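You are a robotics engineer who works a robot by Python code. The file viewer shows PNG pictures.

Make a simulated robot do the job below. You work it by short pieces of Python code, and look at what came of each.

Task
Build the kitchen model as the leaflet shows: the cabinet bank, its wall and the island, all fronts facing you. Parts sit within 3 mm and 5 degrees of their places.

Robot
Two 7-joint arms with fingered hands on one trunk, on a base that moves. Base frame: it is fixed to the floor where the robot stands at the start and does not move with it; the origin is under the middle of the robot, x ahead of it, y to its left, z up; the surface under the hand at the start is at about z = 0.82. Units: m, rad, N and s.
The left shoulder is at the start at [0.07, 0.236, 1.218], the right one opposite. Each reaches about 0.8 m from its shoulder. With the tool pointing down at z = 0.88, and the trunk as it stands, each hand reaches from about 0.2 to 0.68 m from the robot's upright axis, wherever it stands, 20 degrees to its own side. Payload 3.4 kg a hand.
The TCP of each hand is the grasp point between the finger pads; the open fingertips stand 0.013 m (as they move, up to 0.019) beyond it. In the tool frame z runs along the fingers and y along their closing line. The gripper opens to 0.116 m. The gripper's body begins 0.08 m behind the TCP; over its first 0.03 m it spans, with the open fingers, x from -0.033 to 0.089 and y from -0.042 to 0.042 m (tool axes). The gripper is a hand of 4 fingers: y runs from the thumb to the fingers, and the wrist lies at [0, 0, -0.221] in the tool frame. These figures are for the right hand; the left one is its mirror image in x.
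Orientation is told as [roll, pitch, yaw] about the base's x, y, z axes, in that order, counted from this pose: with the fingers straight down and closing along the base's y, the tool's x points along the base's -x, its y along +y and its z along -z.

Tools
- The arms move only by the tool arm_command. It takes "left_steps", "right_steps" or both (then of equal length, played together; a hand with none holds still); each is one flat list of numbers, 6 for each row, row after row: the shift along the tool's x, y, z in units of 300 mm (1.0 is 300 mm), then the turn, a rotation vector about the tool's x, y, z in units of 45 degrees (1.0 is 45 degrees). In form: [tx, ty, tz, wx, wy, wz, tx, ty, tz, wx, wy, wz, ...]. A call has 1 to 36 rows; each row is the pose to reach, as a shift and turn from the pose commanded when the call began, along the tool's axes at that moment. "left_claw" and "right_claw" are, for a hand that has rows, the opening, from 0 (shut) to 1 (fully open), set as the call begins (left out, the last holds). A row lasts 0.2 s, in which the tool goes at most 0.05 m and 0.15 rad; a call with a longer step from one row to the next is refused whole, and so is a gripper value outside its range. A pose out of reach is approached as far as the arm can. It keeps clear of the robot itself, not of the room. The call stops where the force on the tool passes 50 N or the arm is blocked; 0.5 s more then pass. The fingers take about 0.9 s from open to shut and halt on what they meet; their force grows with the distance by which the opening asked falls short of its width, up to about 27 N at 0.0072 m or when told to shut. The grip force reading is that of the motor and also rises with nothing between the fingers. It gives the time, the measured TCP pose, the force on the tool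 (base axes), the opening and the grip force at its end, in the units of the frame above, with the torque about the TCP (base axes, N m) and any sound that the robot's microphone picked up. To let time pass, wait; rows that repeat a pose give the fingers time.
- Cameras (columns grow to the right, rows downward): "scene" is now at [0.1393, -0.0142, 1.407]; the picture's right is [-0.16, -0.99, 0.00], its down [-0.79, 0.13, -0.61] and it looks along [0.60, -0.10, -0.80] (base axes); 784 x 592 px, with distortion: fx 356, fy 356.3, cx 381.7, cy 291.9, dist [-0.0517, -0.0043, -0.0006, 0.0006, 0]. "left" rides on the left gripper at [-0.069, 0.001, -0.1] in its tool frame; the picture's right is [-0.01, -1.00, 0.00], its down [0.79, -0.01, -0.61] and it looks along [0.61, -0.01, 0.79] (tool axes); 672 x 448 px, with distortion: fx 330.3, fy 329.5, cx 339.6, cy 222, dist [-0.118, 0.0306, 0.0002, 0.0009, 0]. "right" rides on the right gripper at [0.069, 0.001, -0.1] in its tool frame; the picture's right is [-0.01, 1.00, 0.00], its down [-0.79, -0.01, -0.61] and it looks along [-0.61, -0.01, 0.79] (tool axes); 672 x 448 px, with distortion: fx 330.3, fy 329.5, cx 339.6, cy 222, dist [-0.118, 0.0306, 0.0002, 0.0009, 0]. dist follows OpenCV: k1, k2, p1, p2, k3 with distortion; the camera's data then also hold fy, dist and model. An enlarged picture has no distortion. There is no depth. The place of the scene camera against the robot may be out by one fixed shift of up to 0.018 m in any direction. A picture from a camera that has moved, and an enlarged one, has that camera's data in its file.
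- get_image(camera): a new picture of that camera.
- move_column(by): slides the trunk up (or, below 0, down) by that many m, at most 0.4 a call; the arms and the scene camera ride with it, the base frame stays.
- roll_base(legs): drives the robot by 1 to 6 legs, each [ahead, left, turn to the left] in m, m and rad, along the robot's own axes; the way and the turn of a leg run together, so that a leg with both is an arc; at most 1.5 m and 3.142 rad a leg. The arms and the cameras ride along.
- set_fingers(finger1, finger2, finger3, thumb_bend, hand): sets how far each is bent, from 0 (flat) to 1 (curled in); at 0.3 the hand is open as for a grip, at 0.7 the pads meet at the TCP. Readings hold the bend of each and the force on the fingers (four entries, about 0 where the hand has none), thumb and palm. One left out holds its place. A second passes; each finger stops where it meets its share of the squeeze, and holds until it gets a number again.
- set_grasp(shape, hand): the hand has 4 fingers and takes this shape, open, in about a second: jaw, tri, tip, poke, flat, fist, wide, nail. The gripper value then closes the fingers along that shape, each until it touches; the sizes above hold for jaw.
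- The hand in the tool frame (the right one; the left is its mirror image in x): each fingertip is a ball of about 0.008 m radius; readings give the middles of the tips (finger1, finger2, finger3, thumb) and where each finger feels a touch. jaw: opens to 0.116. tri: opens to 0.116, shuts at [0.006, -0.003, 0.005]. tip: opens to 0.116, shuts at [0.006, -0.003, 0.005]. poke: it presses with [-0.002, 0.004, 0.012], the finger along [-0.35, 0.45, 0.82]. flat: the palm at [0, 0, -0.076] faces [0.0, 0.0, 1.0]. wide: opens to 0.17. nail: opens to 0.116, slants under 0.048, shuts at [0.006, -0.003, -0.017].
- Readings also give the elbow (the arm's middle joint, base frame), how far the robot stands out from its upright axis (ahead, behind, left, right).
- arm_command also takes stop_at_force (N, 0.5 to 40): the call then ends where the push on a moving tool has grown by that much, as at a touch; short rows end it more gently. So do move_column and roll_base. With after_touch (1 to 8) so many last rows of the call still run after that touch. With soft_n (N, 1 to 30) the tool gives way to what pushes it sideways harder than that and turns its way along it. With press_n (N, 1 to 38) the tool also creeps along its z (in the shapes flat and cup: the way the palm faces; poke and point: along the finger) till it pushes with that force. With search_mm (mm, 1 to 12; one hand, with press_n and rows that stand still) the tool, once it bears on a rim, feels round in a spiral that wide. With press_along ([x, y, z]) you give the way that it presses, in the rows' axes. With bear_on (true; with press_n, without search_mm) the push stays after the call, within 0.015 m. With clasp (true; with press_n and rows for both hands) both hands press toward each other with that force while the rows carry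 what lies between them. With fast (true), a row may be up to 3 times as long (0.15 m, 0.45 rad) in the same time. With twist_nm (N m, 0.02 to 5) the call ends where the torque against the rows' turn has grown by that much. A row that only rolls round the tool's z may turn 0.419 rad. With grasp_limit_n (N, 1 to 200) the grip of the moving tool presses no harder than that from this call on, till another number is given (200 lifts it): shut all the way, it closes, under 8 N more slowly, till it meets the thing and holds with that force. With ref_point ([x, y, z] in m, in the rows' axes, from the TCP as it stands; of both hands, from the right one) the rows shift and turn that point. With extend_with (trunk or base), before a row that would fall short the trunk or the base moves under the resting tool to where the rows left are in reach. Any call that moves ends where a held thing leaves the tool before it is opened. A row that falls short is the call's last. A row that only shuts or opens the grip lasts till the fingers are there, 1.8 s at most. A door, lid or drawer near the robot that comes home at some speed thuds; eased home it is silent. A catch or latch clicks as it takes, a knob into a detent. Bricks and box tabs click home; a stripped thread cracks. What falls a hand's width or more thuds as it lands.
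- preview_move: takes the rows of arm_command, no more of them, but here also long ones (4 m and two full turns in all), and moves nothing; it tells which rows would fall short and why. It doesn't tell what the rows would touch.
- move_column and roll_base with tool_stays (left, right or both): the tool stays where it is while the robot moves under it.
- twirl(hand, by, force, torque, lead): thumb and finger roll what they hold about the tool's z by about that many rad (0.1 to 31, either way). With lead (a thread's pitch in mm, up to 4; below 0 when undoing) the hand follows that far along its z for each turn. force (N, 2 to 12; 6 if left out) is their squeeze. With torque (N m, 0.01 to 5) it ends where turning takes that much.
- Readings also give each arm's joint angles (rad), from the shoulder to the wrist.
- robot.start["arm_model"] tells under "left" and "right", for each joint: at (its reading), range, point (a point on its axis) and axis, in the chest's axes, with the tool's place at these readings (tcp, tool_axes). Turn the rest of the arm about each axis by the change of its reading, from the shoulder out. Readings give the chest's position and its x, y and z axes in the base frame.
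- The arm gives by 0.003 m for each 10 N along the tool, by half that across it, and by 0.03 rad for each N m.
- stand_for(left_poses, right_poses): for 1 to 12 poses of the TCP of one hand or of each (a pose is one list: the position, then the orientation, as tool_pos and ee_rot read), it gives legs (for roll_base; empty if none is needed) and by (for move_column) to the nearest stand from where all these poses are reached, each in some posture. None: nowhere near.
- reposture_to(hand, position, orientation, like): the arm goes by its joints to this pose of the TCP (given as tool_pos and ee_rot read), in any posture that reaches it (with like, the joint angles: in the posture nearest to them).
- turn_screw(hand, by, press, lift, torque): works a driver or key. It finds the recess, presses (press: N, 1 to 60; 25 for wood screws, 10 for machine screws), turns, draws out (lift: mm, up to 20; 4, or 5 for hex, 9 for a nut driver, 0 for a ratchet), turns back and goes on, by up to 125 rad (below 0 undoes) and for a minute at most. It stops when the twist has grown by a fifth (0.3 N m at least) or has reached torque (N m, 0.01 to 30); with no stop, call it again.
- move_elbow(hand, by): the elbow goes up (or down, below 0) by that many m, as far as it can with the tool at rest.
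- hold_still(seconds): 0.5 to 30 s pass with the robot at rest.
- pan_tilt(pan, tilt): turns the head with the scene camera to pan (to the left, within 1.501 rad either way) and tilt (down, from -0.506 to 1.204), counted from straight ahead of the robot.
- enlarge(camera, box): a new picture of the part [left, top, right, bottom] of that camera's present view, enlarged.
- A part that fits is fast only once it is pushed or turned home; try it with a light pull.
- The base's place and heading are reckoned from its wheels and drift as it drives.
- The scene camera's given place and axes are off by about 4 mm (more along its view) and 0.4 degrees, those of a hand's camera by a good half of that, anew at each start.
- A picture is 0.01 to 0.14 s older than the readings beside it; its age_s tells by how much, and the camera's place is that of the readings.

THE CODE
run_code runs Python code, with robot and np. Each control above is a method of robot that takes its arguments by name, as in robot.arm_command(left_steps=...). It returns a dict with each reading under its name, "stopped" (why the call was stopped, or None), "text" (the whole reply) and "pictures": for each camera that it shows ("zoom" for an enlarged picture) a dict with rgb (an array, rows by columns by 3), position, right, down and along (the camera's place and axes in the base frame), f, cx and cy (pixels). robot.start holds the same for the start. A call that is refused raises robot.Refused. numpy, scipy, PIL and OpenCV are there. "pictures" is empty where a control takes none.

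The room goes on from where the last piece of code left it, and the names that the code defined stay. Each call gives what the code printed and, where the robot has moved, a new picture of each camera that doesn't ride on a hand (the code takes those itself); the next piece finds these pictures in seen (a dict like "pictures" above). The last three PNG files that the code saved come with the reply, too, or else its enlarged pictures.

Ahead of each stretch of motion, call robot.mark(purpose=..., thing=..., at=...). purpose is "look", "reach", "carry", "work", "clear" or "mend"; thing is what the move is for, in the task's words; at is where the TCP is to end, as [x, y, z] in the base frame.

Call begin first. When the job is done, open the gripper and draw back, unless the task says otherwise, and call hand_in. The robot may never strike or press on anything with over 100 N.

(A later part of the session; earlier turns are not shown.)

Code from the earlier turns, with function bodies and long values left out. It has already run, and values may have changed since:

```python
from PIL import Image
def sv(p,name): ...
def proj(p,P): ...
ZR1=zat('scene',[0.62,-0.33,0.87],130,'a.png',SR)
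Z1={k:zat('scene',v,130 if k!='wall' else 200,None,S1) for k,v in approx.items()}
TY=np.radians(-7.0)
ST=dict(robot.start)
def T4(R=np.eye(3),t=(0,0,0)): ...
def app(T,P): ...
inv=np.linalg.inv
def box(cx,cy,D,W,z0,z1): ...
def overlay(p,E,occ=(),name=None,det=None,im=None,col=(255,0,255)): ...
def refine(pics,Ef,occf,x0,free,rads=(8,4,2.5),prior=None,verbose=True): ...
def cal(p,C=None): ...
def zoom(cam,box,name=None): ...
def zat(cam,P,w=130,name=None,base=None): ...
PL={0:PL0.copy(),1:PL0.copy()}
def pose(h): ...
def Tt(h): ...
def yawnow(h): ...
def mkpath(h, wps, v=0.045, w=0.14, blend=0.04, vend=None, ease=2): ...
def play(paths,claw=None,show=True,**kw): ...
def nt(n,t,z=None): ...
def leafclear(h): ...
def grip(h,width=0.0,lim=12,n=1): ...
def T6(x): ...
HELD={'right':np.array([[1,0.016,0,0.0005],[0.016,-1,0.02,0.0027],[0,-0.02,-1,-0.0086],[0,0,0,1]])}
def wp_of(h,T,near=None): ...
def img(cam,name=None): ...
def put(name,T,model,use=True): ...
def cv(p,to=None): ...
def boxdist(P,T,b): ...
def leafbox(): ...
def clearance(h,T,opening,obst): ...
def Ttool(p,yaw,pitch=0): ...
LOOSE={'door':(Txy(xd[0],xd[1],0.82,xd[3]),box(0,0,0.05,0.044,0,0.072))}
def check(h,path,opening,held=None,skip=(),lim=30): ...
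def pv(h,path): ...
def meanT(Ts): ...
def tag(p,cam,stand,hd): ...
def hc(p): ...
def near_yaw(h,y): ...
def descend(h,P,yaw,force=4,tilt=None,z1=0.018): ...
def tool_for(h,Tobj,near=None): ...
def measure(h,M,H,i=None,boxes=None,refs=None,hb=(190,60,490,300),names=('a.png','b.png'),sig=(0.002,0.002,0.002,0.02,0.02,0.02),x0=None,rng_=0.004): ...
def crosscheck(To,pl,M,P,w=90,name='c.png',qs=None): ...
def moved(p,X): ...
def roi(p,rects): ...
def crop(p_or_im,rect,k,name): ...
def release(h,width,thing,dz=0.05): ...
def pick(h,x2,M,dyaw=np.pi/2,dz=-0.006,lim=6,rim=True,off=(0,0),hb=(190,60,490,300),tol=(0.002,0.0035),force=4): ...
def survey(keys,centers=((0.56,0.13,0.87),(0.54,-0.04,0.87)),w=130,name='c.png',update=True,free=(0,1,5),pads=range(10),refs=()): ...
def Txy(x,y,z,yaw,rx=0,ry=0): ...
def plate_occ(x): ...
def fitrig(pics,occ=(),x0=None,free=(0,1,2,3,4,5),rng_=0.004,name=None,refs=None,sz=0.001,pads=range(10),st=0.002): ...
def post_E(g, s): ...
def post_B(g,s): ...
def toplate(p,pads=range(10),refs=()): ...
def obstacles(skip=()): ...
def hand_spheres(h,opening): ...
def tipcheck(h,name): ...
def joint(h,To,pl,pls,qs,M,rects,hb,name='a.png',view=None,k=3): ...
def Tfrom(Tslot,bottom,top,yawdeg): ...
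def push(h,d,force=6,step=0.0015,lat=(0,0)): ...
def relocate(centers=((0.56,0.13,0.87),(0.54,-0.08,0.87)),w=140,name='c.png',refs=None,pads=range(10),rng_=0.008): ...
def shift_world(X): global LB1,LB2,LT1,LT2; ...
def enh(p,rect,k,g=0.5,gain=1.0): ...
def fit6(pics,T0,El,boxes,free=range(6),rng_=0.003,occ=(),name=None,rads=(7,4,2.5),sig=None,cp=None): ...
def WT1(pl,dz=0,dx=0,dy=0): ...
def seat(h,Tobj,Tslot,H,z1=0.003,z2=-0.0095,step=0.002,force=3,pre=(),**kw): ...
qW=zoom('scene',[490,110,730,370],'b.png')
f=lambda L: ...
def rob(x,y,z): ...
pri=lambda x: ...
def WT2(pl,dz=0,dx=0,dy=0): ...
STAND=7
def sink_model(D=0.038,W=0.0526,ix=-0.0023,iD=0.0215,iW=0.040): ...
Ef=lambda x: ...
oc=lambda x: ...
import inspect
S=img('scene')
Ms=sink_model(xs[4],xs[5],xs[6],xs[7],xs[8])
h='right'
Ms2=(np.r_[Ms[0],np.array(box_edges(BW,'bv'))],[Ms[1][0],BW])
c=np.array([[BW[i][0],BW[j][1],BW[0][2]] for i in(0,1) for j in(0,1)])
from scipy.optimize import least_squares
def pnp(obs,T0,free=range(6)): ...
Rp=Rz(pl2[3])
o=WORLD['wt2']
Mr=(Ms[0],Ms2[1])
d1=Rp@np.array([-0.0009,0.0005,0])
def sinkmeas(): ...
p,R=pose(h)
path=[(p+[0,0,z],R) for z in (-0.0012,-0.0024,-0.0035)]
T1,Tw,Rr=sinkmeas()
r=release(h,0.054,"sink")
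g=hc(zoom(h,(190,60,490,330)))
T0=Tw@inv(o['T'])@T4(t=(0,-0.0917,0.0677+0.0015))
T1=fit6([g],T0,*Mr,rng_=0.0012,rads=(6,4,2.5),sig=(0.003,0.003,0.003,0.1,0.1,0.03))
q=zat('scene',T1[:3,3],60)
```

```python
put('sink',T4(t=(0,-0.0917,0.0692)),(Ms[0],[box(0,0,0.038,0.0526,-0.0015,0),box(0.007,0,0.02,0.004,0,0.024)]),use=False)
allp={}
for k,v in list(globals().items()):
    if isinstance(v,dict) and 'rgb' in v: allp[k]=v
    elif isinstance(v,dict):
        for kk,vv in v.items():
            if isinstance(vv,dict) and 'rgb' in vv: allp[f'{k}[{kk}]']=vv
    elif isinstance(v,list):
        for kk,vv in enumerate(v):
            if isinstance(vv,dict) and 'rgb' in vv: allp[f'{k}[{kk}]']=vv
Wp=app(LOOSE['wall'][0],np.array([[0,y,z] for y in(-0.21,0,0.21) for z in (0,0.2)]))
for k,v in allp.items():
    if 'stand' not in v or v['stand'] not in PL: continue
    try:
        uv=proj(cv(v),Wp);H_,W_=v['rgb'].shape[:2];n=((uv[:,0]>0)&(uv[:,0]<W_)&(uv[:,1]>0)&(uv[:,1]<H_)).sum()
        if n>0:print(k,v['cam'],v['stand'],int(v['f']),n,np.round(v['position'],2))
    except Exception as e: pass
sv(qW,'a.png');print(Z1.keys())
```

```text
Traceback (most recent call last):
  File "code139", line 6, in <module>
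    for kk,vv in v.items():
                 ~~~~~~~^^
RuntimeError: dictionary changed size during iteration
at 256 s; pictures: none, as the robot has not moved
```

```python
def listpics():
    A={}
    for k,v in list(globals().items()):
        if k=='allp':continue
        if isinstance(v,dict) and 'rgb' in v: A[k]=v
        elif isinstance(v,dict):
            for kk,vv in list(v.items()):
                if isinstance(vv,dict) and 'rgb' in vv: A[f'{k}[{kk}]']=vv
        elif isinstance(v,list):
            for kk,vv in enumerate(v):
                if isinstance(vv,dict) and 'rgb' in vv: A[f'{k}[{kk}]']=vv
    return A
allp=listpics()
Wp=app(LOOSE['wall'][0],np.array([[0,y,z] for y in(-0.21,0,0.21) for z in (0,0.2)]))
for k,v in allp.items():
    if 'stand' not in v or v['stand'] not in PL: continue
    try:
        uv=proj(cv(v),Wp);H_,W_=v['rgb'].shape[:2];n=((uv[:,0]>0)&(uv[:,0]<W_)&(uv[:,1]>0)&(uv[:,1]<H_)).sum()
        if n>0:print(k,v['cam'],v['stand'],int(v['f']),n,np.round(v['position'],2))
    except Exception as e: pass
sv(qW,'a.png');print(Z1.keys())
```

```text
R0 right 0 330 6 [ 0.37 -0.24  1.22]
S0 scene 0 356 6 [ 0.14 -0.01  1.41]
SR scene 0 356 6 [ 0.11 -0.07  1.41]
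ZR scene 0 675 5 [ 0.11 -0.07  1.41]
ZR1 scene 0 2110 3 [ 0.11 -0.07  1.41]
ZR2 scene 0 2135 1 [ 0.11 -0.07  1.41]
ZR4 scene 0 2106 2 [ 0.11 -0.07  1.41]
S1 scene 0 356 6 [0.14 0.   1.4 ]
R1 right 0 330 6 [ 0.38 -0.24  1.22]
ZRq right 0 800 1 [ 0.38 -0.24  1.22]
Z1[blue] scene 0 2061 1 [0.14 0.   1.4 ]
Z1[dw] scene 0 1926 1 [0.14 0.   1.4 ]
Z1[w_small] scene 0 2044 1 [0.14 0.   1.4 ]
Z1[w_big] scene 0 1879 1 [0.14 0.   1.4 ]
Z1[wall] scene 0 1271 5 [0.14 0.   1.4 ]
R2 right 1 330 4 [ 0.61 -0.29  1.32]
L2 left 1 330 1 [0.82 0.09 1.31]
S2 scene 1 356 6 [ 0.41 -0.02  1.51]
zs2 scene 1 1694 1 [ 0.41 -0.02  1.51]
L3 left 2 330 1 [0.73 0.5  1.37]
v[R0] right 0 330 6 [ 0.37 -0.24  1.22]
v[S0] scene 0 356 6 [ 0.14 -0.01  1.41]
v[SR] scene 0 356 6 [ 0.11 -0.07  1.41]
v[ZR] scene 0 675 5 [ 0.11 -0.07  1.41]
v[ZR1] scene 0 2110 3 [ 0.11 -0.07  1.41]
v[ZR2] scene 0 2135 1 [ 0.11 -0.07  1.41]
v[ZR4] scene 0 2106 2 [ 0.11 -0.07  1.41]
v[S1] scene 0 356 6 [0.14 0.   1.4 ]
v[R1] right 0 330 6 [ 0.38 -0.24  1.22]
v[ZRq] right 0 800 1 [ 0.38 -0.24  1.22]
v[Z1[blue]] scene 0 2061 1 [0.14 0.   1.4 ]
v[Z1[dw]] scene 0 1926 1 [0.14 0.   1.4 ]
v[Z1[w_small]] scene 0 2044 1 [0.14 0.   1.4 ]
v[Z1[w_big]] scene 0 1879 1 [0.14 0.   1.4 ]
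v[Z1[wall]] scene 0 1271 5 [0.14 0.   1.4 ]
v[R2] right 1 330 4 [ 0.61 -0.29  1.32]
v[L2] left 1 330 1 [0.82 0.09 1.31]
v[S2] scene 1 356 6 [ 0.41 -0.02  1.51]
v[zs2] scene 1 1694 1 [ 0.41 -0.02  1.51]
v[L3] left 2 330 1 [0.73 0.5  1.37]
v[S3] scene 2 356 6 [0.39 0.18 1.56]
v[S4] scene 2 356 6 [0.39 0.2  1.51]
v[S5] scene 4 356 6 [0.39 0.19 1.54]
v[S6] scene 4 356 6 [0.39 0.19 1.55]
v[qd] scene 4 1970 1 [0.39 0.19 1.55]
v[qe] scene 4 1883 2 [0.39 0.19 1.55]
v[R11] right 4 330 1 [ 0.68 -0.31  1.02]
v[G9] right 4 701 1 [ 0.68 -0.31  1.02]
v[c_] right 4 620 1 [ 0.68 -0.31  1.02]
v[R12] right 4 330 1 [ 0.68 -0.32  0.99]
v[G10] right 4 587 1 [ 0.68 -0.32  0.99]
v[S7] scene 4 356 6 [0.39 0.19 1.6 ]
v[R14] right 4 330 3 [ 0.94 -0.01  1.03]
v[S] scene 7 356 6 [ 0.3  -0.09  1.59]
v[L5] left 4 330 3 [0.58 0.25 1.09]
v[R16] right 5 330 3 [ 0.36 -0.4   1.03]
v[Zlw1] right 5 1389 2 [ 0.36 -0.4   1.03]
v[qW] scene 5 748 6 [0.41 0.08 1.53]
v[R17] right 6 330 1 [ 0.71 -0.54  0.99]
S3 scene 2 356 6 [0.39 0.18 1.56]
S4 scene 2 356 6 [0.39 0.2  1.51]
S5 scene 4 356 6 [0.39 0.19 1.54]
S6 scene 4 356 6 [0.39 0.19 1.55]
qd scene 4 1970 1 [0.39 0.19 1.55]
qe scene 4 1883 2 [0.39 0.19 1.55]
R11 right 4 330 1 [ 0.68 -0.31  1.02]
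G9 right 4 701 1 [ 0.68 -0.31  1.02]
c_ right 4 620 1 [ 0.68 -0.31  1.02]
R12 right 4 330 1 [ 0.68 -0.32  0.99]
G10 right 4 587 1 [ 0.68 -0.32  0.99]
S7 scene 4 356 6 [0.39 0.19 1.6 ]
R14 right 4 330 3 [ 0.94 -0.01  1.03]
S scene 7 356 6 [ 0.3  -0.09  1.59]
L5 left 4 330 3 [0.58 0.25 1.09]
R16 right 5 330 3 [ 0.36 -0.4   1.03]
Zlw1 right 5 1389 2 [ 0.36 -0.4   1.03]
qW scene 5 748 6 [0.41 0.08 1.53]
R17 right 6 330 1 [ 0.71 -0.54  0.99]
dict_keys(['fridge', 'w_narrow', 'g1', 'w_single', 'blue', 'dw', 'w_small', 'itop', 'hood', 'w_big', 'wall'])
at 256 s; pictures: a.png
```

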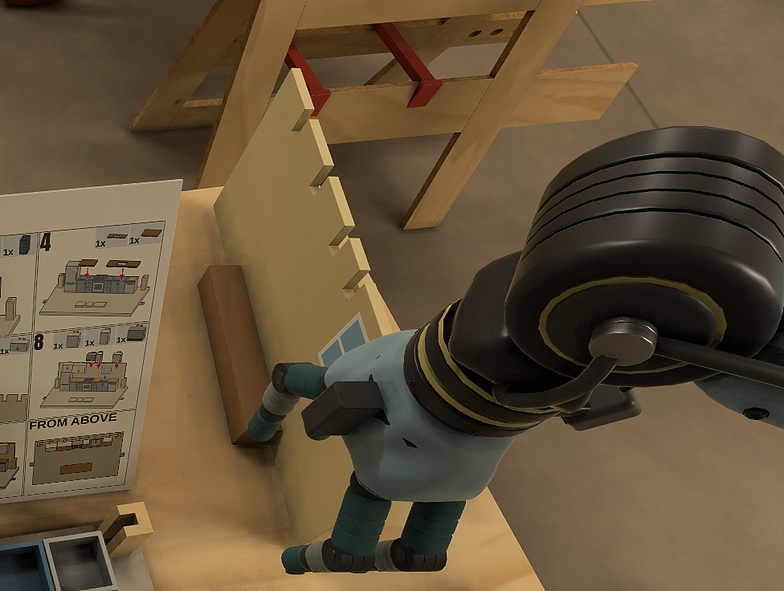

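```python
sv(Z1['wall'],'a.png');sv(ZR1,'b.png');crop(S,(470,140,570,370),4,'c.png')
```

```text
at 256 s; pictures: a.png, b.png, c.png
```

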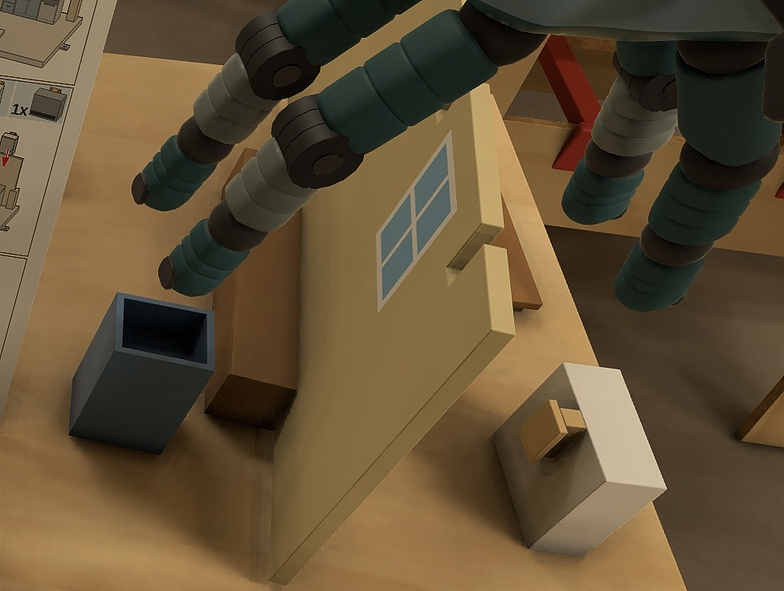

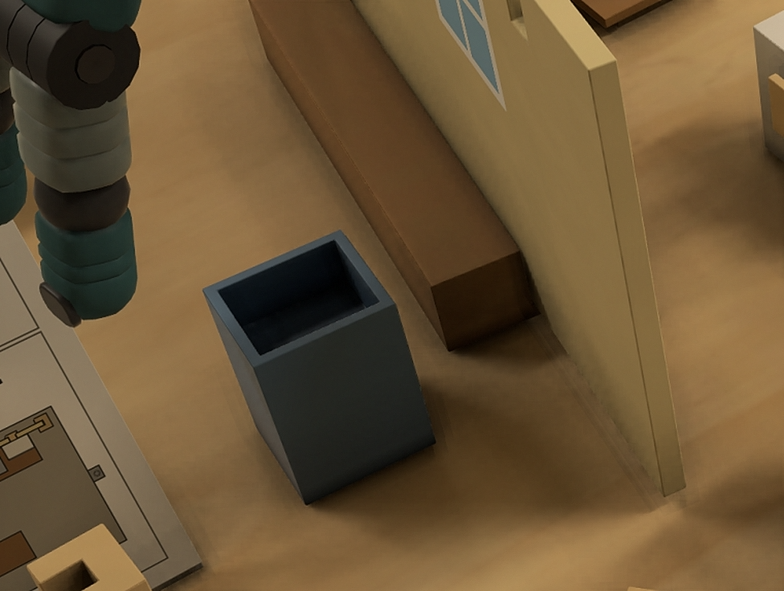

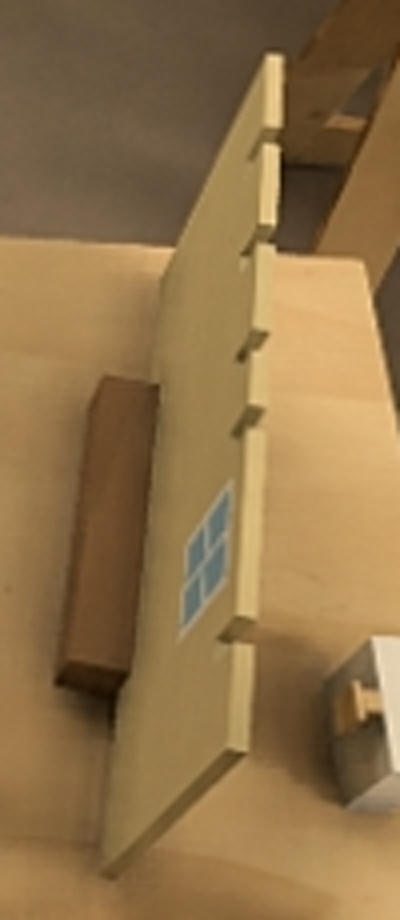

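```python
def wall_model(L=0.423,H=0.2,t=0.008,ny=(0.1486,0.0753,0.0084,-0.0384,-0.153),nw=0.012,nd=0.02):
    ys=[L/2]+[v for y in ny for v in (y+nw/2,y-nw/2)]+[-L/2];E=[];B=[box(0,0,t,L,-H,-nd)]
    for i in range(0,len(ys),2):
        a,b=ys[i],ys[i+1];B.append((np.array([-t/2,b,-nd]),np.array([t/2,a,0])))
        for s in(-1,1):
            E.append(((s*t/2,a,0),(s*t/2,b,0)))
            E.append(((s*t/2,a,0),(s*t/2,a,-H if i==0 else -nd)));E.append(((s*t/2,b,0),(s*t/2,b,-H if i==len(ys)-2 else -nd)))
            if i>0:E.append(((s*t/2,a,-nd),(s*t/2,ys[i-1],-nd)))
        E+= [((-t/2,a,0),(t/2,a,0)),((-t/2,b,0),(t/2,b,0))]
    for s in(-1,1):E+=[((s*t/2,-L/2,-H),(s*t/2,L/2,-H)),((-t/2,s*L/2,-H),(t/2,s*L/2,-H))]
    return np.array(E),B
pa,pb,pc,pd=cv(Z1['wall']),cv(ZR1),cv(qW),cv(S)
sc=lambda u,v:(470+(u+0.5)/4-0.5,140+(v+0.5)/4-0.5)
# (pic, sx, ypos key, z key, uv)
OB=[(pa,-1,'n',0,(491,331)),(pa,1,'n',0,(515,336)),(pa,-1,'n',1,(272,581)),(pa,1,'n',1,(287,586)),
(pb,-1,'n',0,(588,70)),(pb,1,'n',0,(617,62)),(pb,-1,'n',1,(663,497)),(pb,1,'n',1,(686,490)),
(pc,-1,'f',0,(290,70)),(pc,1,'f',0,(301,68)),(pc,-1,'f',1,(214,206)),
(pd,-1,'f',0,sc(266,55)),(pd,1,'f',0,sc(283,55)),(pd,-1,'f',1,sc(161,283)),(pd,-1,'n',0,sc(227,750)),(pd,1,'n',0,sc(248,752)),(pd,-1,'n',1,sc(100,875))]
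def fw(v):
    T=Txy(v[0],v[1],0.820+v[5],v[2],0,v[3]);o=[]
    for p,sx,yk,zk,uv in OB:
        X=app(T,np.array([sx*v[6]/2,v[4]/2*(1 if yk=='f' else -1),-v[5]*zk]));o.append((proj(p,X)[0]-uv)/p['f']*np.linalg.norm(X-p['position'])*1000)
    return np.concatenate(o)
s=least_squares(fw,[0.705,-0.42,np.radians(-107.8),0,0.42,0.2,0.008],x_scale=0.001);print(s.x,np.degrees(s.x[2:4]),s.fun.round(1))
vw=s.x;TW=Txy(vw[0],vw[1],0.82+vw[5],vw[2],0,vw[3]);MW=wall_model(vw[4],vw[5])
overlay(pa,app(TW,MW[0]),[(TW,b) for b in MW[1]],'a.png');overlay(pc,app(TW,MW[0]),[(TW,b) for b in MW[1]],'b.png')
```

```text
[ 0.7061 -0.4197 -1.8668 -0.0075  0.4217  0.1942  0.0088] [-106.9584   -0.4271] [-2.5 -1.  -2.4 -0.7 -3.8  1.1 -2.1  1.1  2.9 -0.1  2.7 -0.8  4.2  0.8  4.  -0.3 -0.5 -2.1 -2.8  0.4 -2.6  1.7  2.5  0.4  1.7  2.2  1.6 -0.4  0.9
 -3.6  0.8 -2.4  0.6 -0.2]
at 256 s; pictures: a.png, b.png
```

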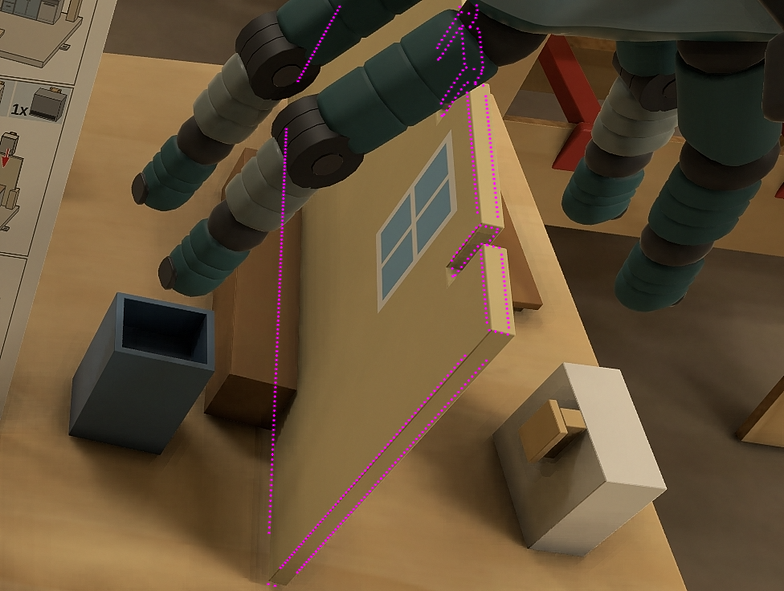

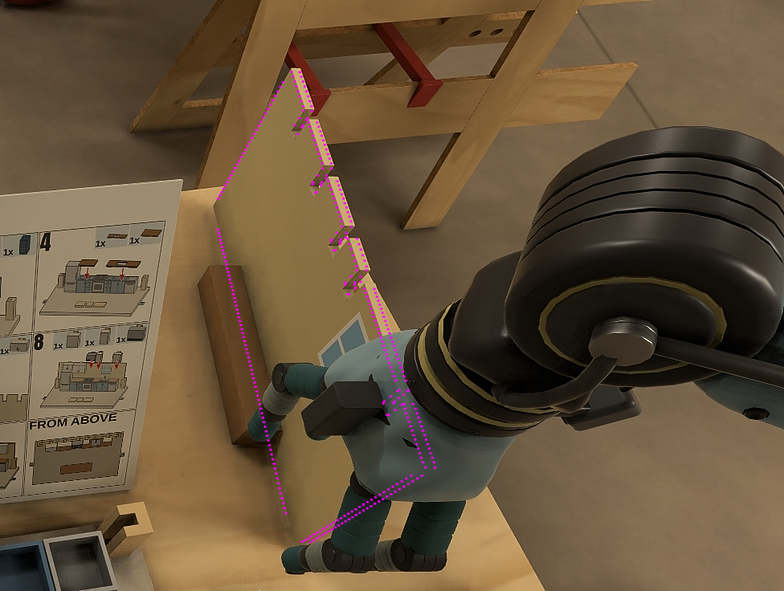

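```python
LOOSE['wall']=(Txy(vw[0],vw[1],0.82,vw[2]),box(0,0,0.012,0.424,0,0.196))
p0,_=pose(h);y0=yawnow(h);yw=vw[2]+np.pi/2
Pw=np.array([vw[0],vw[1],1.05])
wps=[(p0+[0,0,0.09],y0),(np.array([0.57,-0.25,1.10]),np.radians(30)),(Pw+[-0.01,0.005,0.05],yw),(Pw,yw)]
path=mkpath(h,wps,blend=[0.05,0.1,0.03],vend=0.015)
check(h,path,0.05,lim=60);pv(h,path)
```

```text
  clearances {'hand-stove': (48.2, 0), 'hand-drA': (20.3, 0), 'hand-dbl': (12.8, 0), 'hand-dw': (18.3, 0), 'hand-wt2': (7.8, 0), 'hand-sink': (11.6, 0), 'hand-sink1': (14.3, 0), 'hand-wall': (31.6, 18)}
  19 rows: every row is in reach
at 256 s; pictures: scene
```

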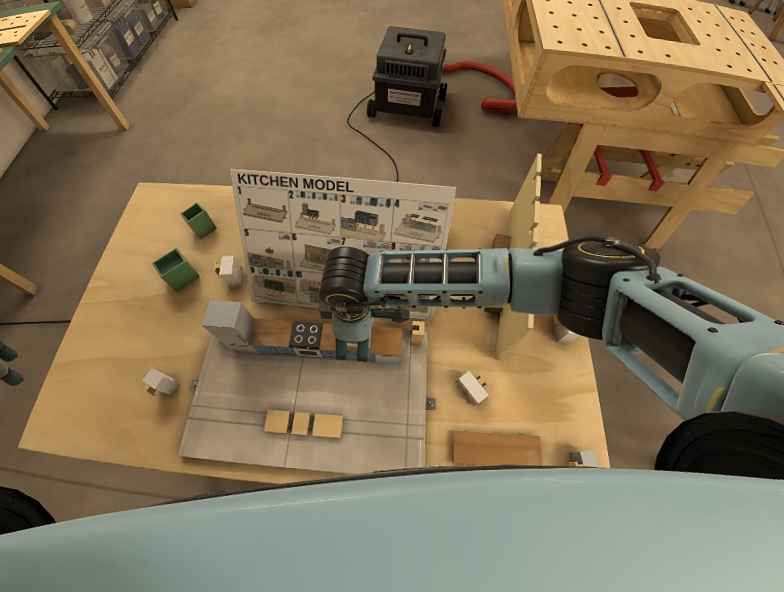

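```python
robot.mark(purpose="reach",thing="wall",at=[float(Pw[0]),float(Pw[1]),0.985])
r=play({h:path});print(leafclear(h))
G=img(h);g=hc(G);overlay(g,app(TW,MW[0]),[(TW,b) for b in MW[1]],'a.png')
Sx=img('scene')
qsk=zat('scene',app(Txy(*PL[STAND]),np.array([0,-0.1,0.067])),90,'b.png',Sx)
```

```text
right pos [ 0.7043 -0.4205  1.0492] rot [  0.1   0.2 -16.8] F [-0.3, -0.1, -0.1] open 0.0538 gf 0.0 elb [0.4175, -0.5222, 1.3102] q [0.92, 0.932, -1.059, 1.398, -1.927, 1.473, 2.299]
t 260.1 stopped None base [0.1722, -0.093, 0.052] chest [0.1755, -0.0937, 1.4091] {"right joints allow a turn about the tool's z of": [0.698, -5.236]}
0.253
at 260 s; pictures: scene, a.png, b.png
```

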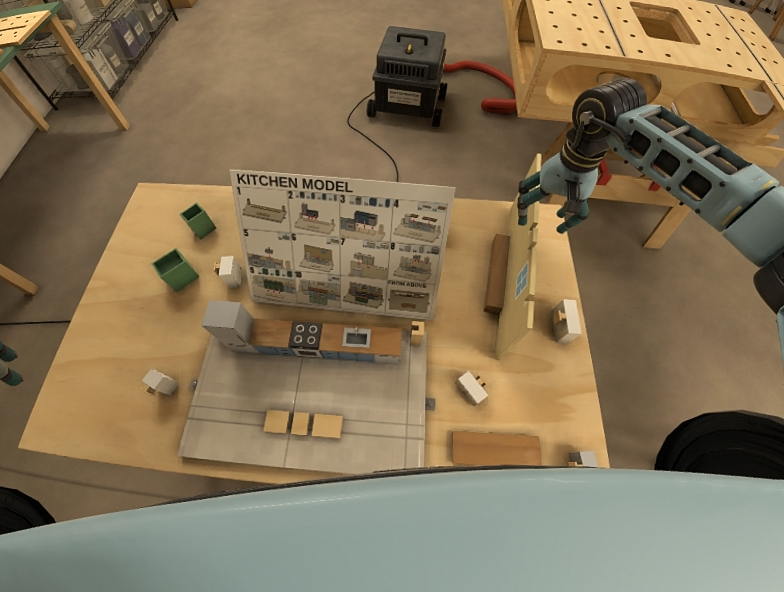

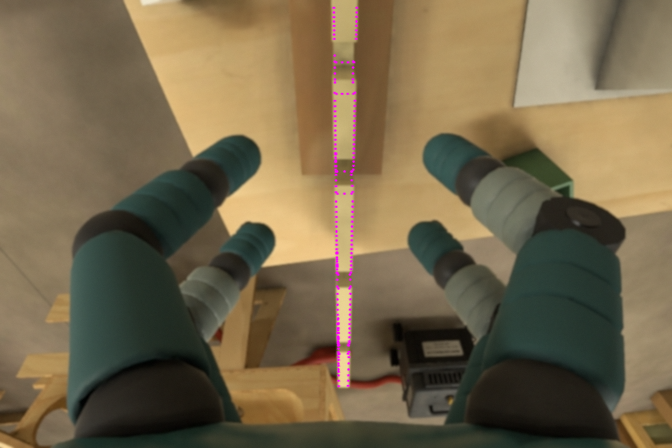

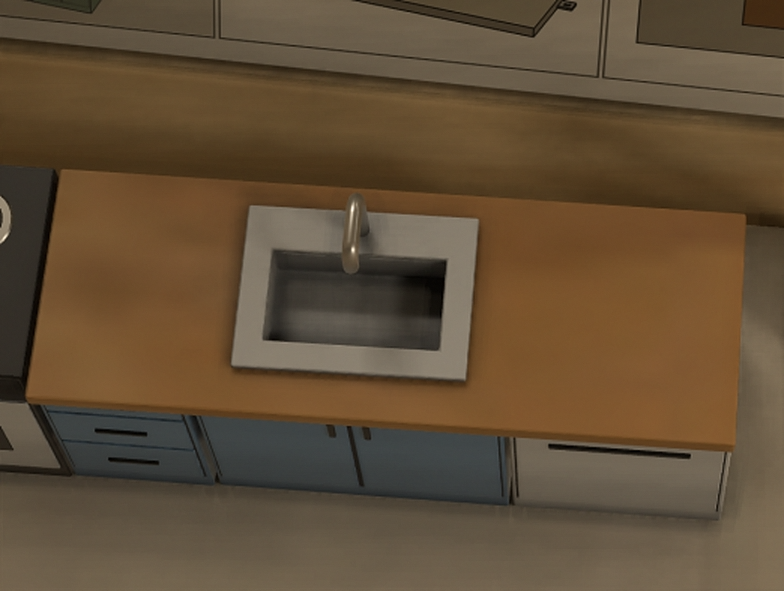

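```python
GW=[hc(zoom(h,b)) for b in [(255,0,435,120),(255,110,435,230),(255,260,435,395)]]
SW=[cal(zat('scene',app(TW,np.array(c_)),w_,None,Sx)) for c_,w_ in [((0,-0.17,-0.09),150),((0,0.15,-0.09),150)]]
def parfit(pics,Mf,x0,free,rads=(6,4,2.5),prior=None,occ=()):
    Ef=lambda x:app(Mf(x)[0],Mf(x)[1][0]);oc=lambda x:[(Mf(x)[0],b) for b in Mf(x)[1][1]]+list(occ)
    return refine(pics,Ef,oc,np.array(x0,float),free,rads,prior)
for i,p in enumerate([GW[0],GW[1],SW[0]]): overlay(p,app(TW,MW[0]),[(TW,b) for b in MW[1]],'abc'[i]+'.png')
```

```text
at 260 s; pictures: a.png, b.png, c.png
```

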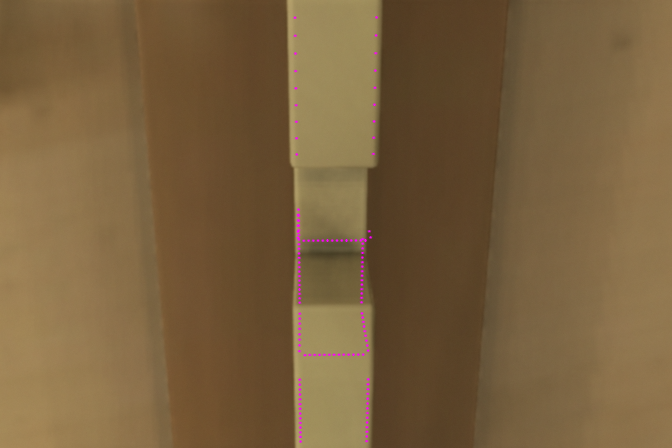

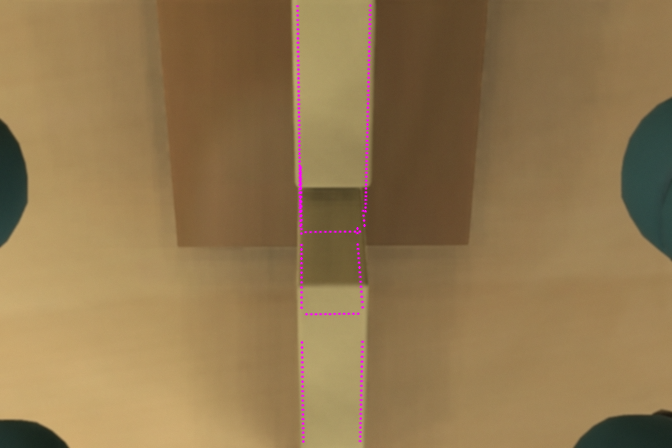

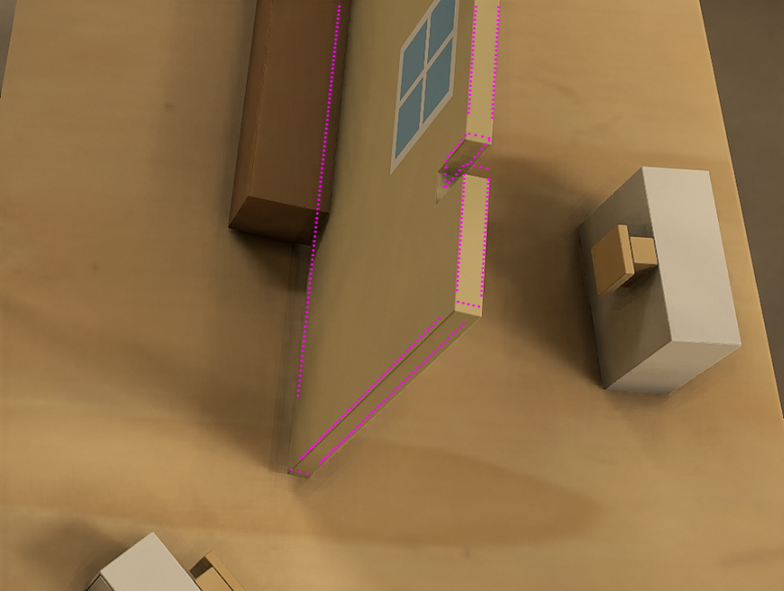

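```python
NY=np.array([0.1486,0.0753,0.0084,-0.0384,-0.153])
def Mf(x): return TW@T6(x[:6]),wall_model(x[6],x[7],x[8],NY+x[11:16],x[9],x[10])
x0=np.r_[0,-0.0048,0,0,0,0,0.4235,0.194,0.009,0.0145,0.024,np.zeros(5)]
# each camera gets its own fit first
xh=parfit(GW,Mf,x0,[0,1,2,5,8,9,10],rads=(12,6,3));print((xh*1000).round(2))
xs_=parfit(SW,Mf,x0,[0,1,2,4,5,6,7,8,9,10],rads=(8,5,3));print((xs_*1000).round(2))
for nm,p,x in [('a.png',GW[0],xh),('b.png',SW[0],xs_),('c.png',SW[1],xs_)]:
    T,M=Mf(x);overlay(p,app(T,M[0]),[(T,b) for b in M[1]],nm)
```

```text
n [110, 184, 195] med|r| 0.33 px
[  0.05  -5.65   1.71   0.     0.     1.78 423.5  194.     9.1   12.58  21.79   0.     0.     0.     0.     0.  ]
  n [249, 300] med|r| 0.26 px
[ -1.94  -5.81   4.64   0.     6.68   2.25 422.56 185.93   8.63  13.63  25.93   0.     0.     0.     0.     0.  ]
at 260 s; pictures: a.png, b.png, c.png
```

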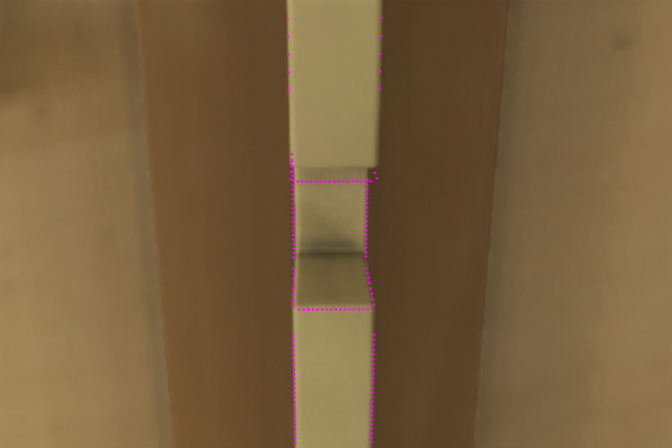

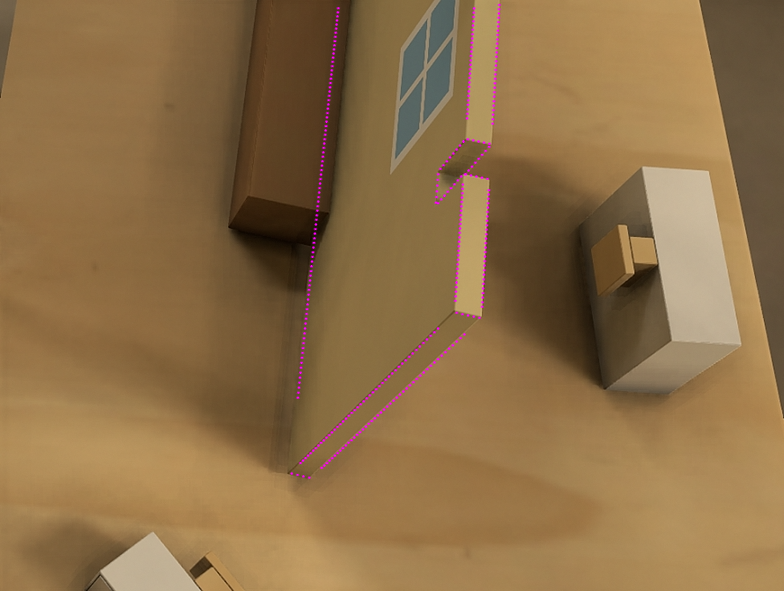

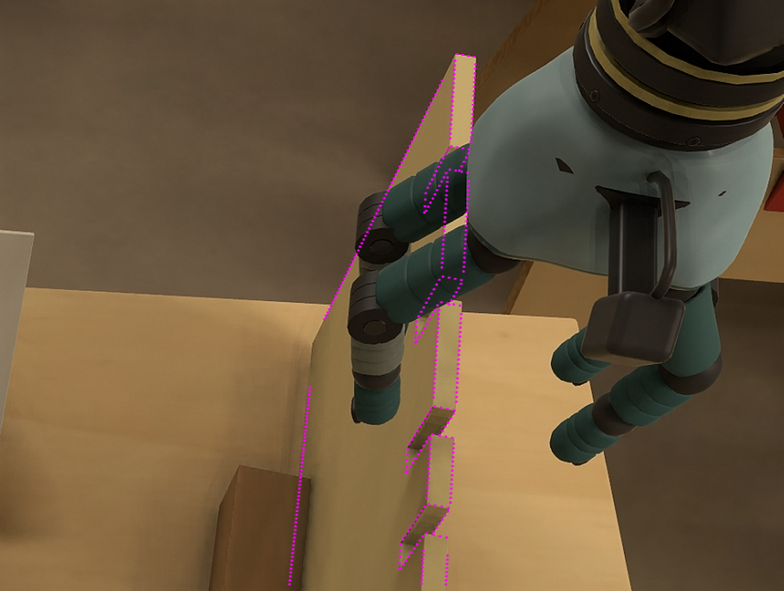

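```python
x0=np.r_[0,-0.0063,0.0017,0,0,0.0018,0.4235,0.1863,0.009,0.0142,0.026,np.zeros(5)]
xh=parfit(GW,Mf,x0,[0,1,2,5,8,9,10],rads=(6,4,3));print((xh*1000).round(2))
TW2,MW=Mf(xh);overlay(GW[0],app(TW2,MW[0]),[(TW2,b) for b in MW[1]],'b.png')
yw=np.arctan2(TW2[1,0],TW2[0,0])+np.pi/2;P=TW2[:3,3]-[0,0,0.032];print(P,np.degrees(yw))
robot.mark(purpose="reach",thing="wall",at=[float(v) for v in P])
path=mkpath(h,[(P+[0,0,0.04],yw),(P,yw)],v=0.025,blend=0.01,ease=1)
r=play({h:path},{h:0.034})
GW2=[hc(zoom(h,b)) for b in [(230,0,460,160),(230,150,460,310),(230,290,460,448)]]
T3=fit6(GW2,TW2,*MW,free=(0,1,2,5),rng_=0.002,name='a.png');print(inv(Tt(h))@T3,r['right_fingertips'])
G=img(h);overlay(hc(G),app(T3,MW[0]),[(T3,b) for b in MW[1]],'c.png')
```

```text
n [133, 196, 196] med|r| 0.37 px
[  0.08  -6.73   2.72   0.     0.     1.8  423.5  186.3    9.03  13.36  21.52   0.     0.     0.     0.     0.  ]
[ 0.6996 -0.4178  0.9849] -16.855427930284986
right pos [ 0.6987 -0.4171  0.9865] rot [  0.1  -0.1 -17.2] F [-0.4, 0.6, 0.5] open 0.0318 gf 0.0 elb [0.418, -0.5103, 1.2868] q [0.836, 0.869, -1.096, 1.295, -1.977, 1.335, 2.283]
t 261.5 stopped None base [0.1722, -0.093, 0.052] chest [0.1753, -0.0937, 1.4091] {"right joints allow a turn about the tool's z of": [0.698, -5.236]}
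  n [52, 182, 131] med|r| 0.37 px
  fit6 d(mm) [-0.84  0.38  1.05] rot(deg) [ 0.    0.   -0.03]
[[-0.0063 -1.     -0.002  -0.0015]
 [-0.9999  0.0063  0.0095  0.0006]
 [-0.0094  0.002  -1.     -0.0314]
 [ 0.      0.      0.      1.    ]] [[0.0184, 0.0246, 0.0055], [-0.0195, 0.0251, 0.0053], [-0.0195, -0.0256, 0.0048], [0.0188, -0.0252, 0.0052]]
at 262 s; pictures: scene, b.png, a.png, c.png
```

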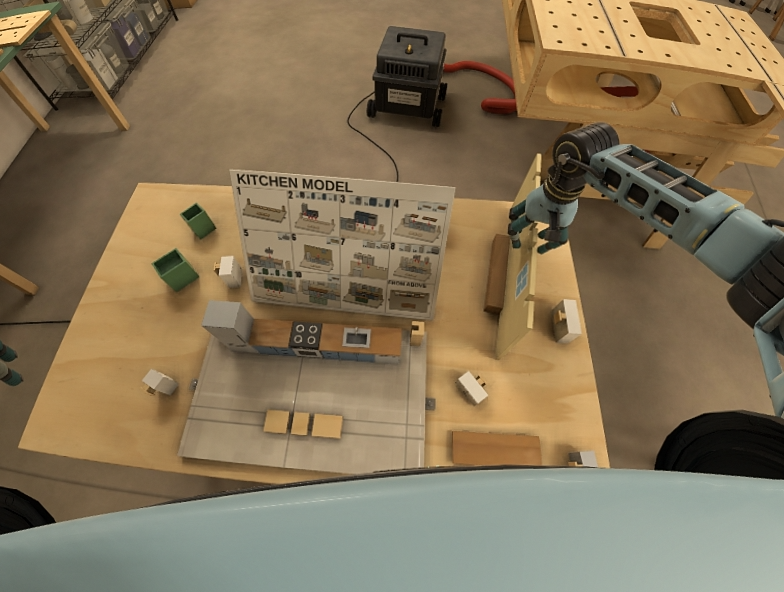

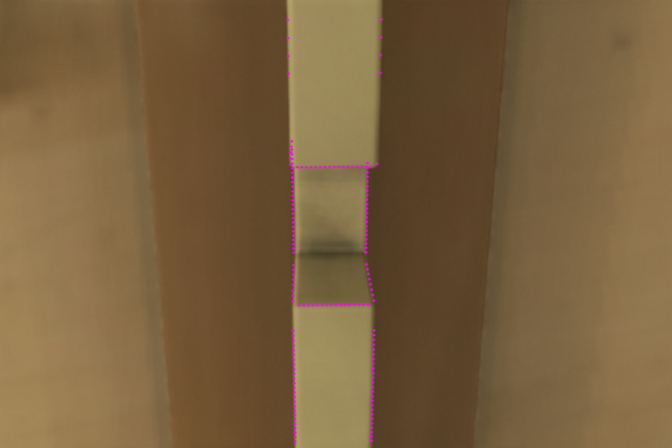

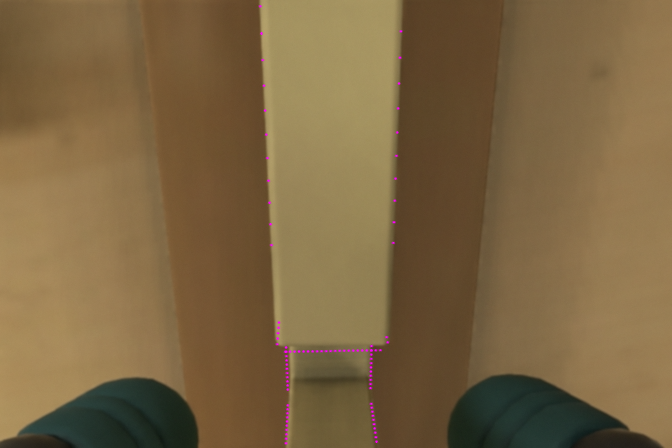

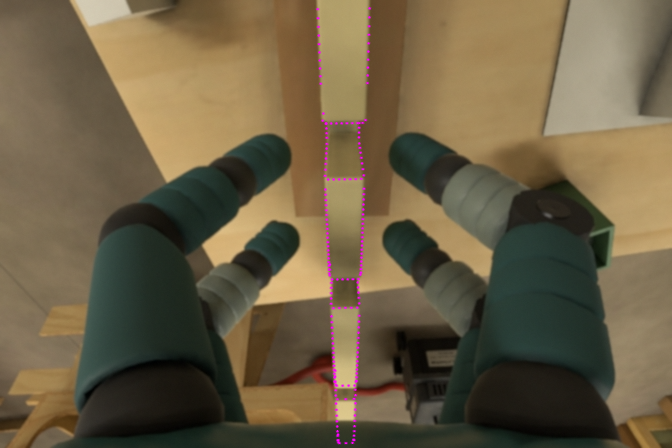

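```python
r=grip(h,0.0,22)
GW2=[hc(zoom(h,b)) for b in [(230,0,460,160),(230,150,460,310),(230,290,460,448)]]
T3=fit6(GW2,T3,*MW,free=(0,1,2,5),rng_=0.0012,name='a.png');HELD[h]=inv(Tt(h))@T3;print(HELD[h])
LOOSE.pop('wall',None)
plb=Txy(*PL[STAND])
# stand 8
xy8=nt(0.24,0.135);hd8=TY+np.radians(5) if abs(TY)<1 else np.radians(TY+5);print(xy8,hd8,TY,ST['robot x, y, heading'])
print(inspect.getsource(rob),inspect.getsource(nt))
```

```text
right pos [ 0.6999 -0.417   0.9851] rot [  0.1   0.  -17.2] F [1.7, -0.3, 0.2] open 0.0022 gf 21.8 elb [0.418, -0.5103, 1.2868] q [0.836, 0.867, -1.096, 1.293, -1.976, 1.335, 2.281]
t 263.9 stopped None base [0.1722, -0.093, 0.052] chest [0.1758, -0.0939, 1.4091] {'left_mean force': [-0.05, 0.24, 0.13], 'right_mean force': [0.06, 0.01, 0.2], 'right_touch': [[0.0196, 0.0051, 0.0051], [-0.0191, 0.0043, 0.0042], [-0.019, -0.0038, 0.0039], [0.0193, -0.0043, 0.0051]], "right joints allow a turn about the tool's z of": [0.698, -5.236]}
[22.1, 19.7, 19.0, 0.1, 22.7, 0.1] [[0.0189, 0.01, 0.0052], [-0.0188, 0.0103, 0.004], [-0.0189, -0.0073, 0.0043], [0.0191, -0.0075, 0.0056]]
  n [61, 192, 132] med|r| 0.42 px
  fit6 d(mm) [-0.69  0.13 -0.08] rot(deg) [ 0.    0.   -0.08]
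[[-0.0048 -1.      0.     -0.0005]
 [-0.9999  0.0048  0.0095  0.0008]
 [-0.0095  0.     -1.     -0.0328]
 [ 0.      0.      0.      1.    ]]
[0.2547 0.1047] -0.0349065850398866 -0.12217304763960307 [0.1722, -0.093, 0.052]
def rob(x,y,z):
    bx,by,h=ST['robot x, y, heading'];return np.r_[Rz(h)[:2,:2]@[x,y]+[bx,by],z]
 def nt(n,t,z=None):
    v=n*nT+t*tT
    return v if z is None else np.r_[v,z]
at 264 s; pictures: scene, a.png
```

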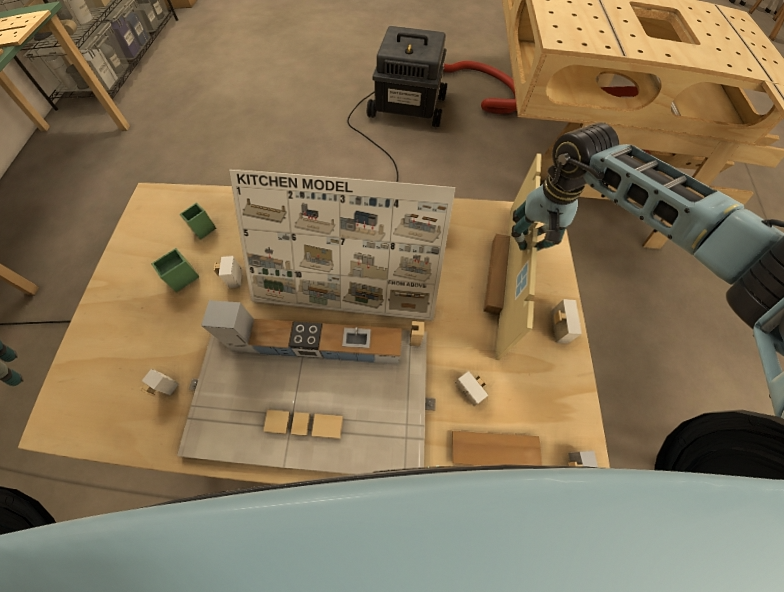

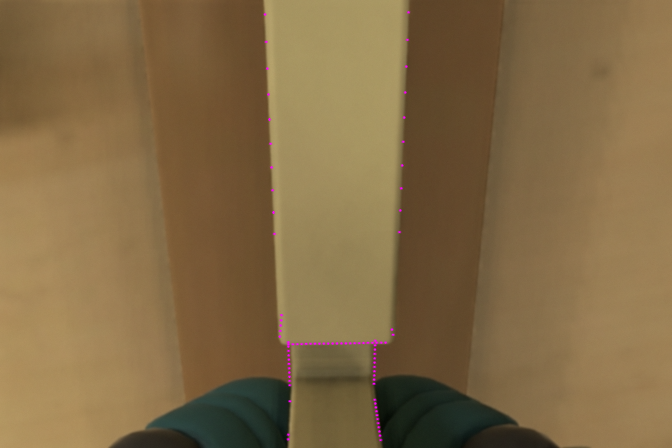

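```python
WB=[box(0,0,0.009,0.4235,-0.1863,0)]
HELD[h]=T4(np.array([[-0.0048,-1,0],[-1,0.0048,0],[0,0,-1.]]),HELD[h][:3,3]);U,_,Vt=np.linalg.svd(HELD[h][:3,:3]);HELD[h][:3,:3]=U@Vt
# hover pose after the drive, and the same pose before it
Th8=plb@T4(t=(0.048,0,0.165+0.1863))@inv(HELD[h])
bx,by,bh=ST['robot x, y, heading']
X78=Txy(bx,by,0,bh)@inv(Txy(xy8[0],xy8[1],0,hd8))
wp4=wp_of(h,X78@Th8,1.5);print(wp4)
p0,_=pose(h);y0=yawnow(h)
wps=[(p0+[0,0,0.08],y0),(np.array([0.63,-0.47,1.14]),np.radians(18)),(np.array([0.52,-0.44,1.165]),np.radians(60)),wp4]
path=mkpath(h,wps,v=0.04,w=0.11,blend=[0.03,0.08,0.1],ease=4)
check(h,path,0.009,(HELD[h],WB),lim=80);pv(h,path)
for s in np.linspace(0,1,5):
    Xs=Txy(bx+(xy8[0]-bx)*s,by+(xy8[1]-by)*s,0,bh+(hd8-bh)*s)@inv(Txy(bx,by,0,bh))
    T=inv(plb)@Xs@X78@Th8@HELD[h];print(app(T,np.array([[0,0.212,-0.186],[0,-0.212,-0.186]])).round(3).ravel())
```

```text
(array([ 0.5183, -0.1445,  1.1648]), np.float64(1.5287553381699996), array([0., 0., 0.]))
  clearances {'held-w_small': (75.4, 0), 'held-blockR': (-15.9, 0), 'held-table': (16.8, 0), 'held-w_big': (79.1, 5), 'held-leaf': (33.1, 13), 'held-sink1': (71.8, 20)}
  23 rows: every row is in reach
[-0.026  0.035  0.165  0.011 -0.387  0.165]
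[-0.007  0.079  0.165  0.021 -0.344  0.165]
[ 0.011  0.124  0.165  0.03  -0.3    0.165]
[ 0.03   0.168  0.165  0.039 -0.256  0.165]
[ 0.048  0.212  0.165  0.048 -0.212  0.165]
at 264 s; pictures: scene
```

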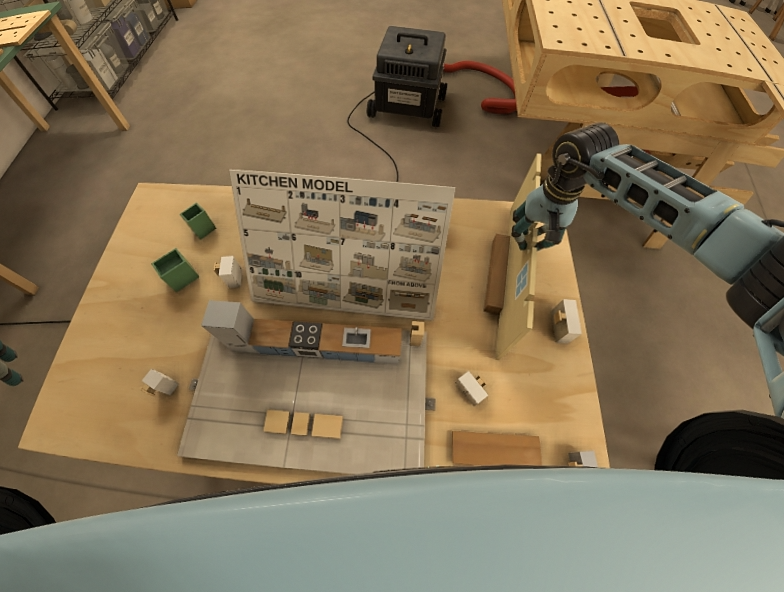

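```python
Pfin=(plb@T4(t=(0.0313,0,-0.008+0.1863))@inv(HELD[h]))[:3,3]
robot.mark(purpose="carry",thing="wall",at=[float(v) for v in Pfin])
p,R=pose(h)
r=play({h:[(p+[0,0,z],R) for z in (0.005,0.016,0.032,0.048)]});print(r['right_finger forces'],r['text'][:600])
GW2=[hc(zoom(h,b)) for b in [(230,0,460,160),(230,150,460,310),(230,290,460,448)]]
T3=fit6(GW2,Tt(h)@HELD[h],*MW,free=(0,1,2,3,5),rng_=0.0012,name='a.png');print(inv(Tt(h))@T3)
q=cal(zat('scene',T3[:3,3]-[0,0,0.09],330));overlay(q,app(T3,MW[0]),[(T3,b) for b in MW[1]],'b.png')
```

```text
right pos [ 0.6995 -0.4169  1.0347] rot [  0.1   0.1 -17.2] F [0.0, -0.7, -3.6] open 0.0022 gf 21.8 elb [0.4149, -0.5228, 1.3098] q [0.906, 0.941, -1.093, 1.412, -1.929, 1.429, 2.327]
t 265.2 stopped None base [0.1722, -0.093, 0.052] chest [0.176, -0.0941, 1.4091] {'right_touch': [[0.0195, 0.005, 0.0055], [-0.0188, 0.0051, 0.0042], [-0.0188, -0.0042, 0.0037], [0.019, -0.0038, 0.0048]], "right joints allow a turn about the tool's z of": [0.698, -5.236]}
[22.2, 19.7, 19.3, 0.1, 22.4, 0.0] time_s: 265.2
left_tool_pos: [0.4019, 0.3933, 1.1644]
left_ee_rot: [-0.006, 0.002, 0.584]
left_wrist_force: [0.7, -0.2, 0.7]
left_wrist_torque: [0.03, -0.03, -0.01]
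left_opening: 0.071
left_grasp_force: 0.1
left_shape: jaw
left_bend: [0.45, 0.45, 0.45, 0.46]
left_finger forces: [0.0, 0.1, 0.1, 0.1, 0.0, 0.1]
left_fingertips: [[-0.0181, 0.0444, 0.0049], [0.0194, 0.044, 0.0047], [0.019, -0.0441, 0.0039], [-0.0185, -0.0437, 0.0039]]
left_joint angles: [1.262, 2.14, -1.459, 2.251, -1.532, 1.347, -0.922]
left_elbow: [0.1005, 0.3843, 1.4512]
right_tool_pos: [0.6995, -0.4169, 1.0347]
right_ee_rot: [0
  n [69, 188, 139] med|r| 0.46 px
  fit6 d(mm) [-0.11  0.08 -0.25] rot(deg) [ 0.66  0.   -0.29]
[[ 0.0003 -0.9999  0.0116 -0.0006]
 [-1.     -0.0003 -0.      0.0009]
 [ 0.     -0.0116 -0.9999 -0.0325]
 [ 0.      0.      0.      1.    ]]
at 265 s; pictures: scene, a.png, b.png
```

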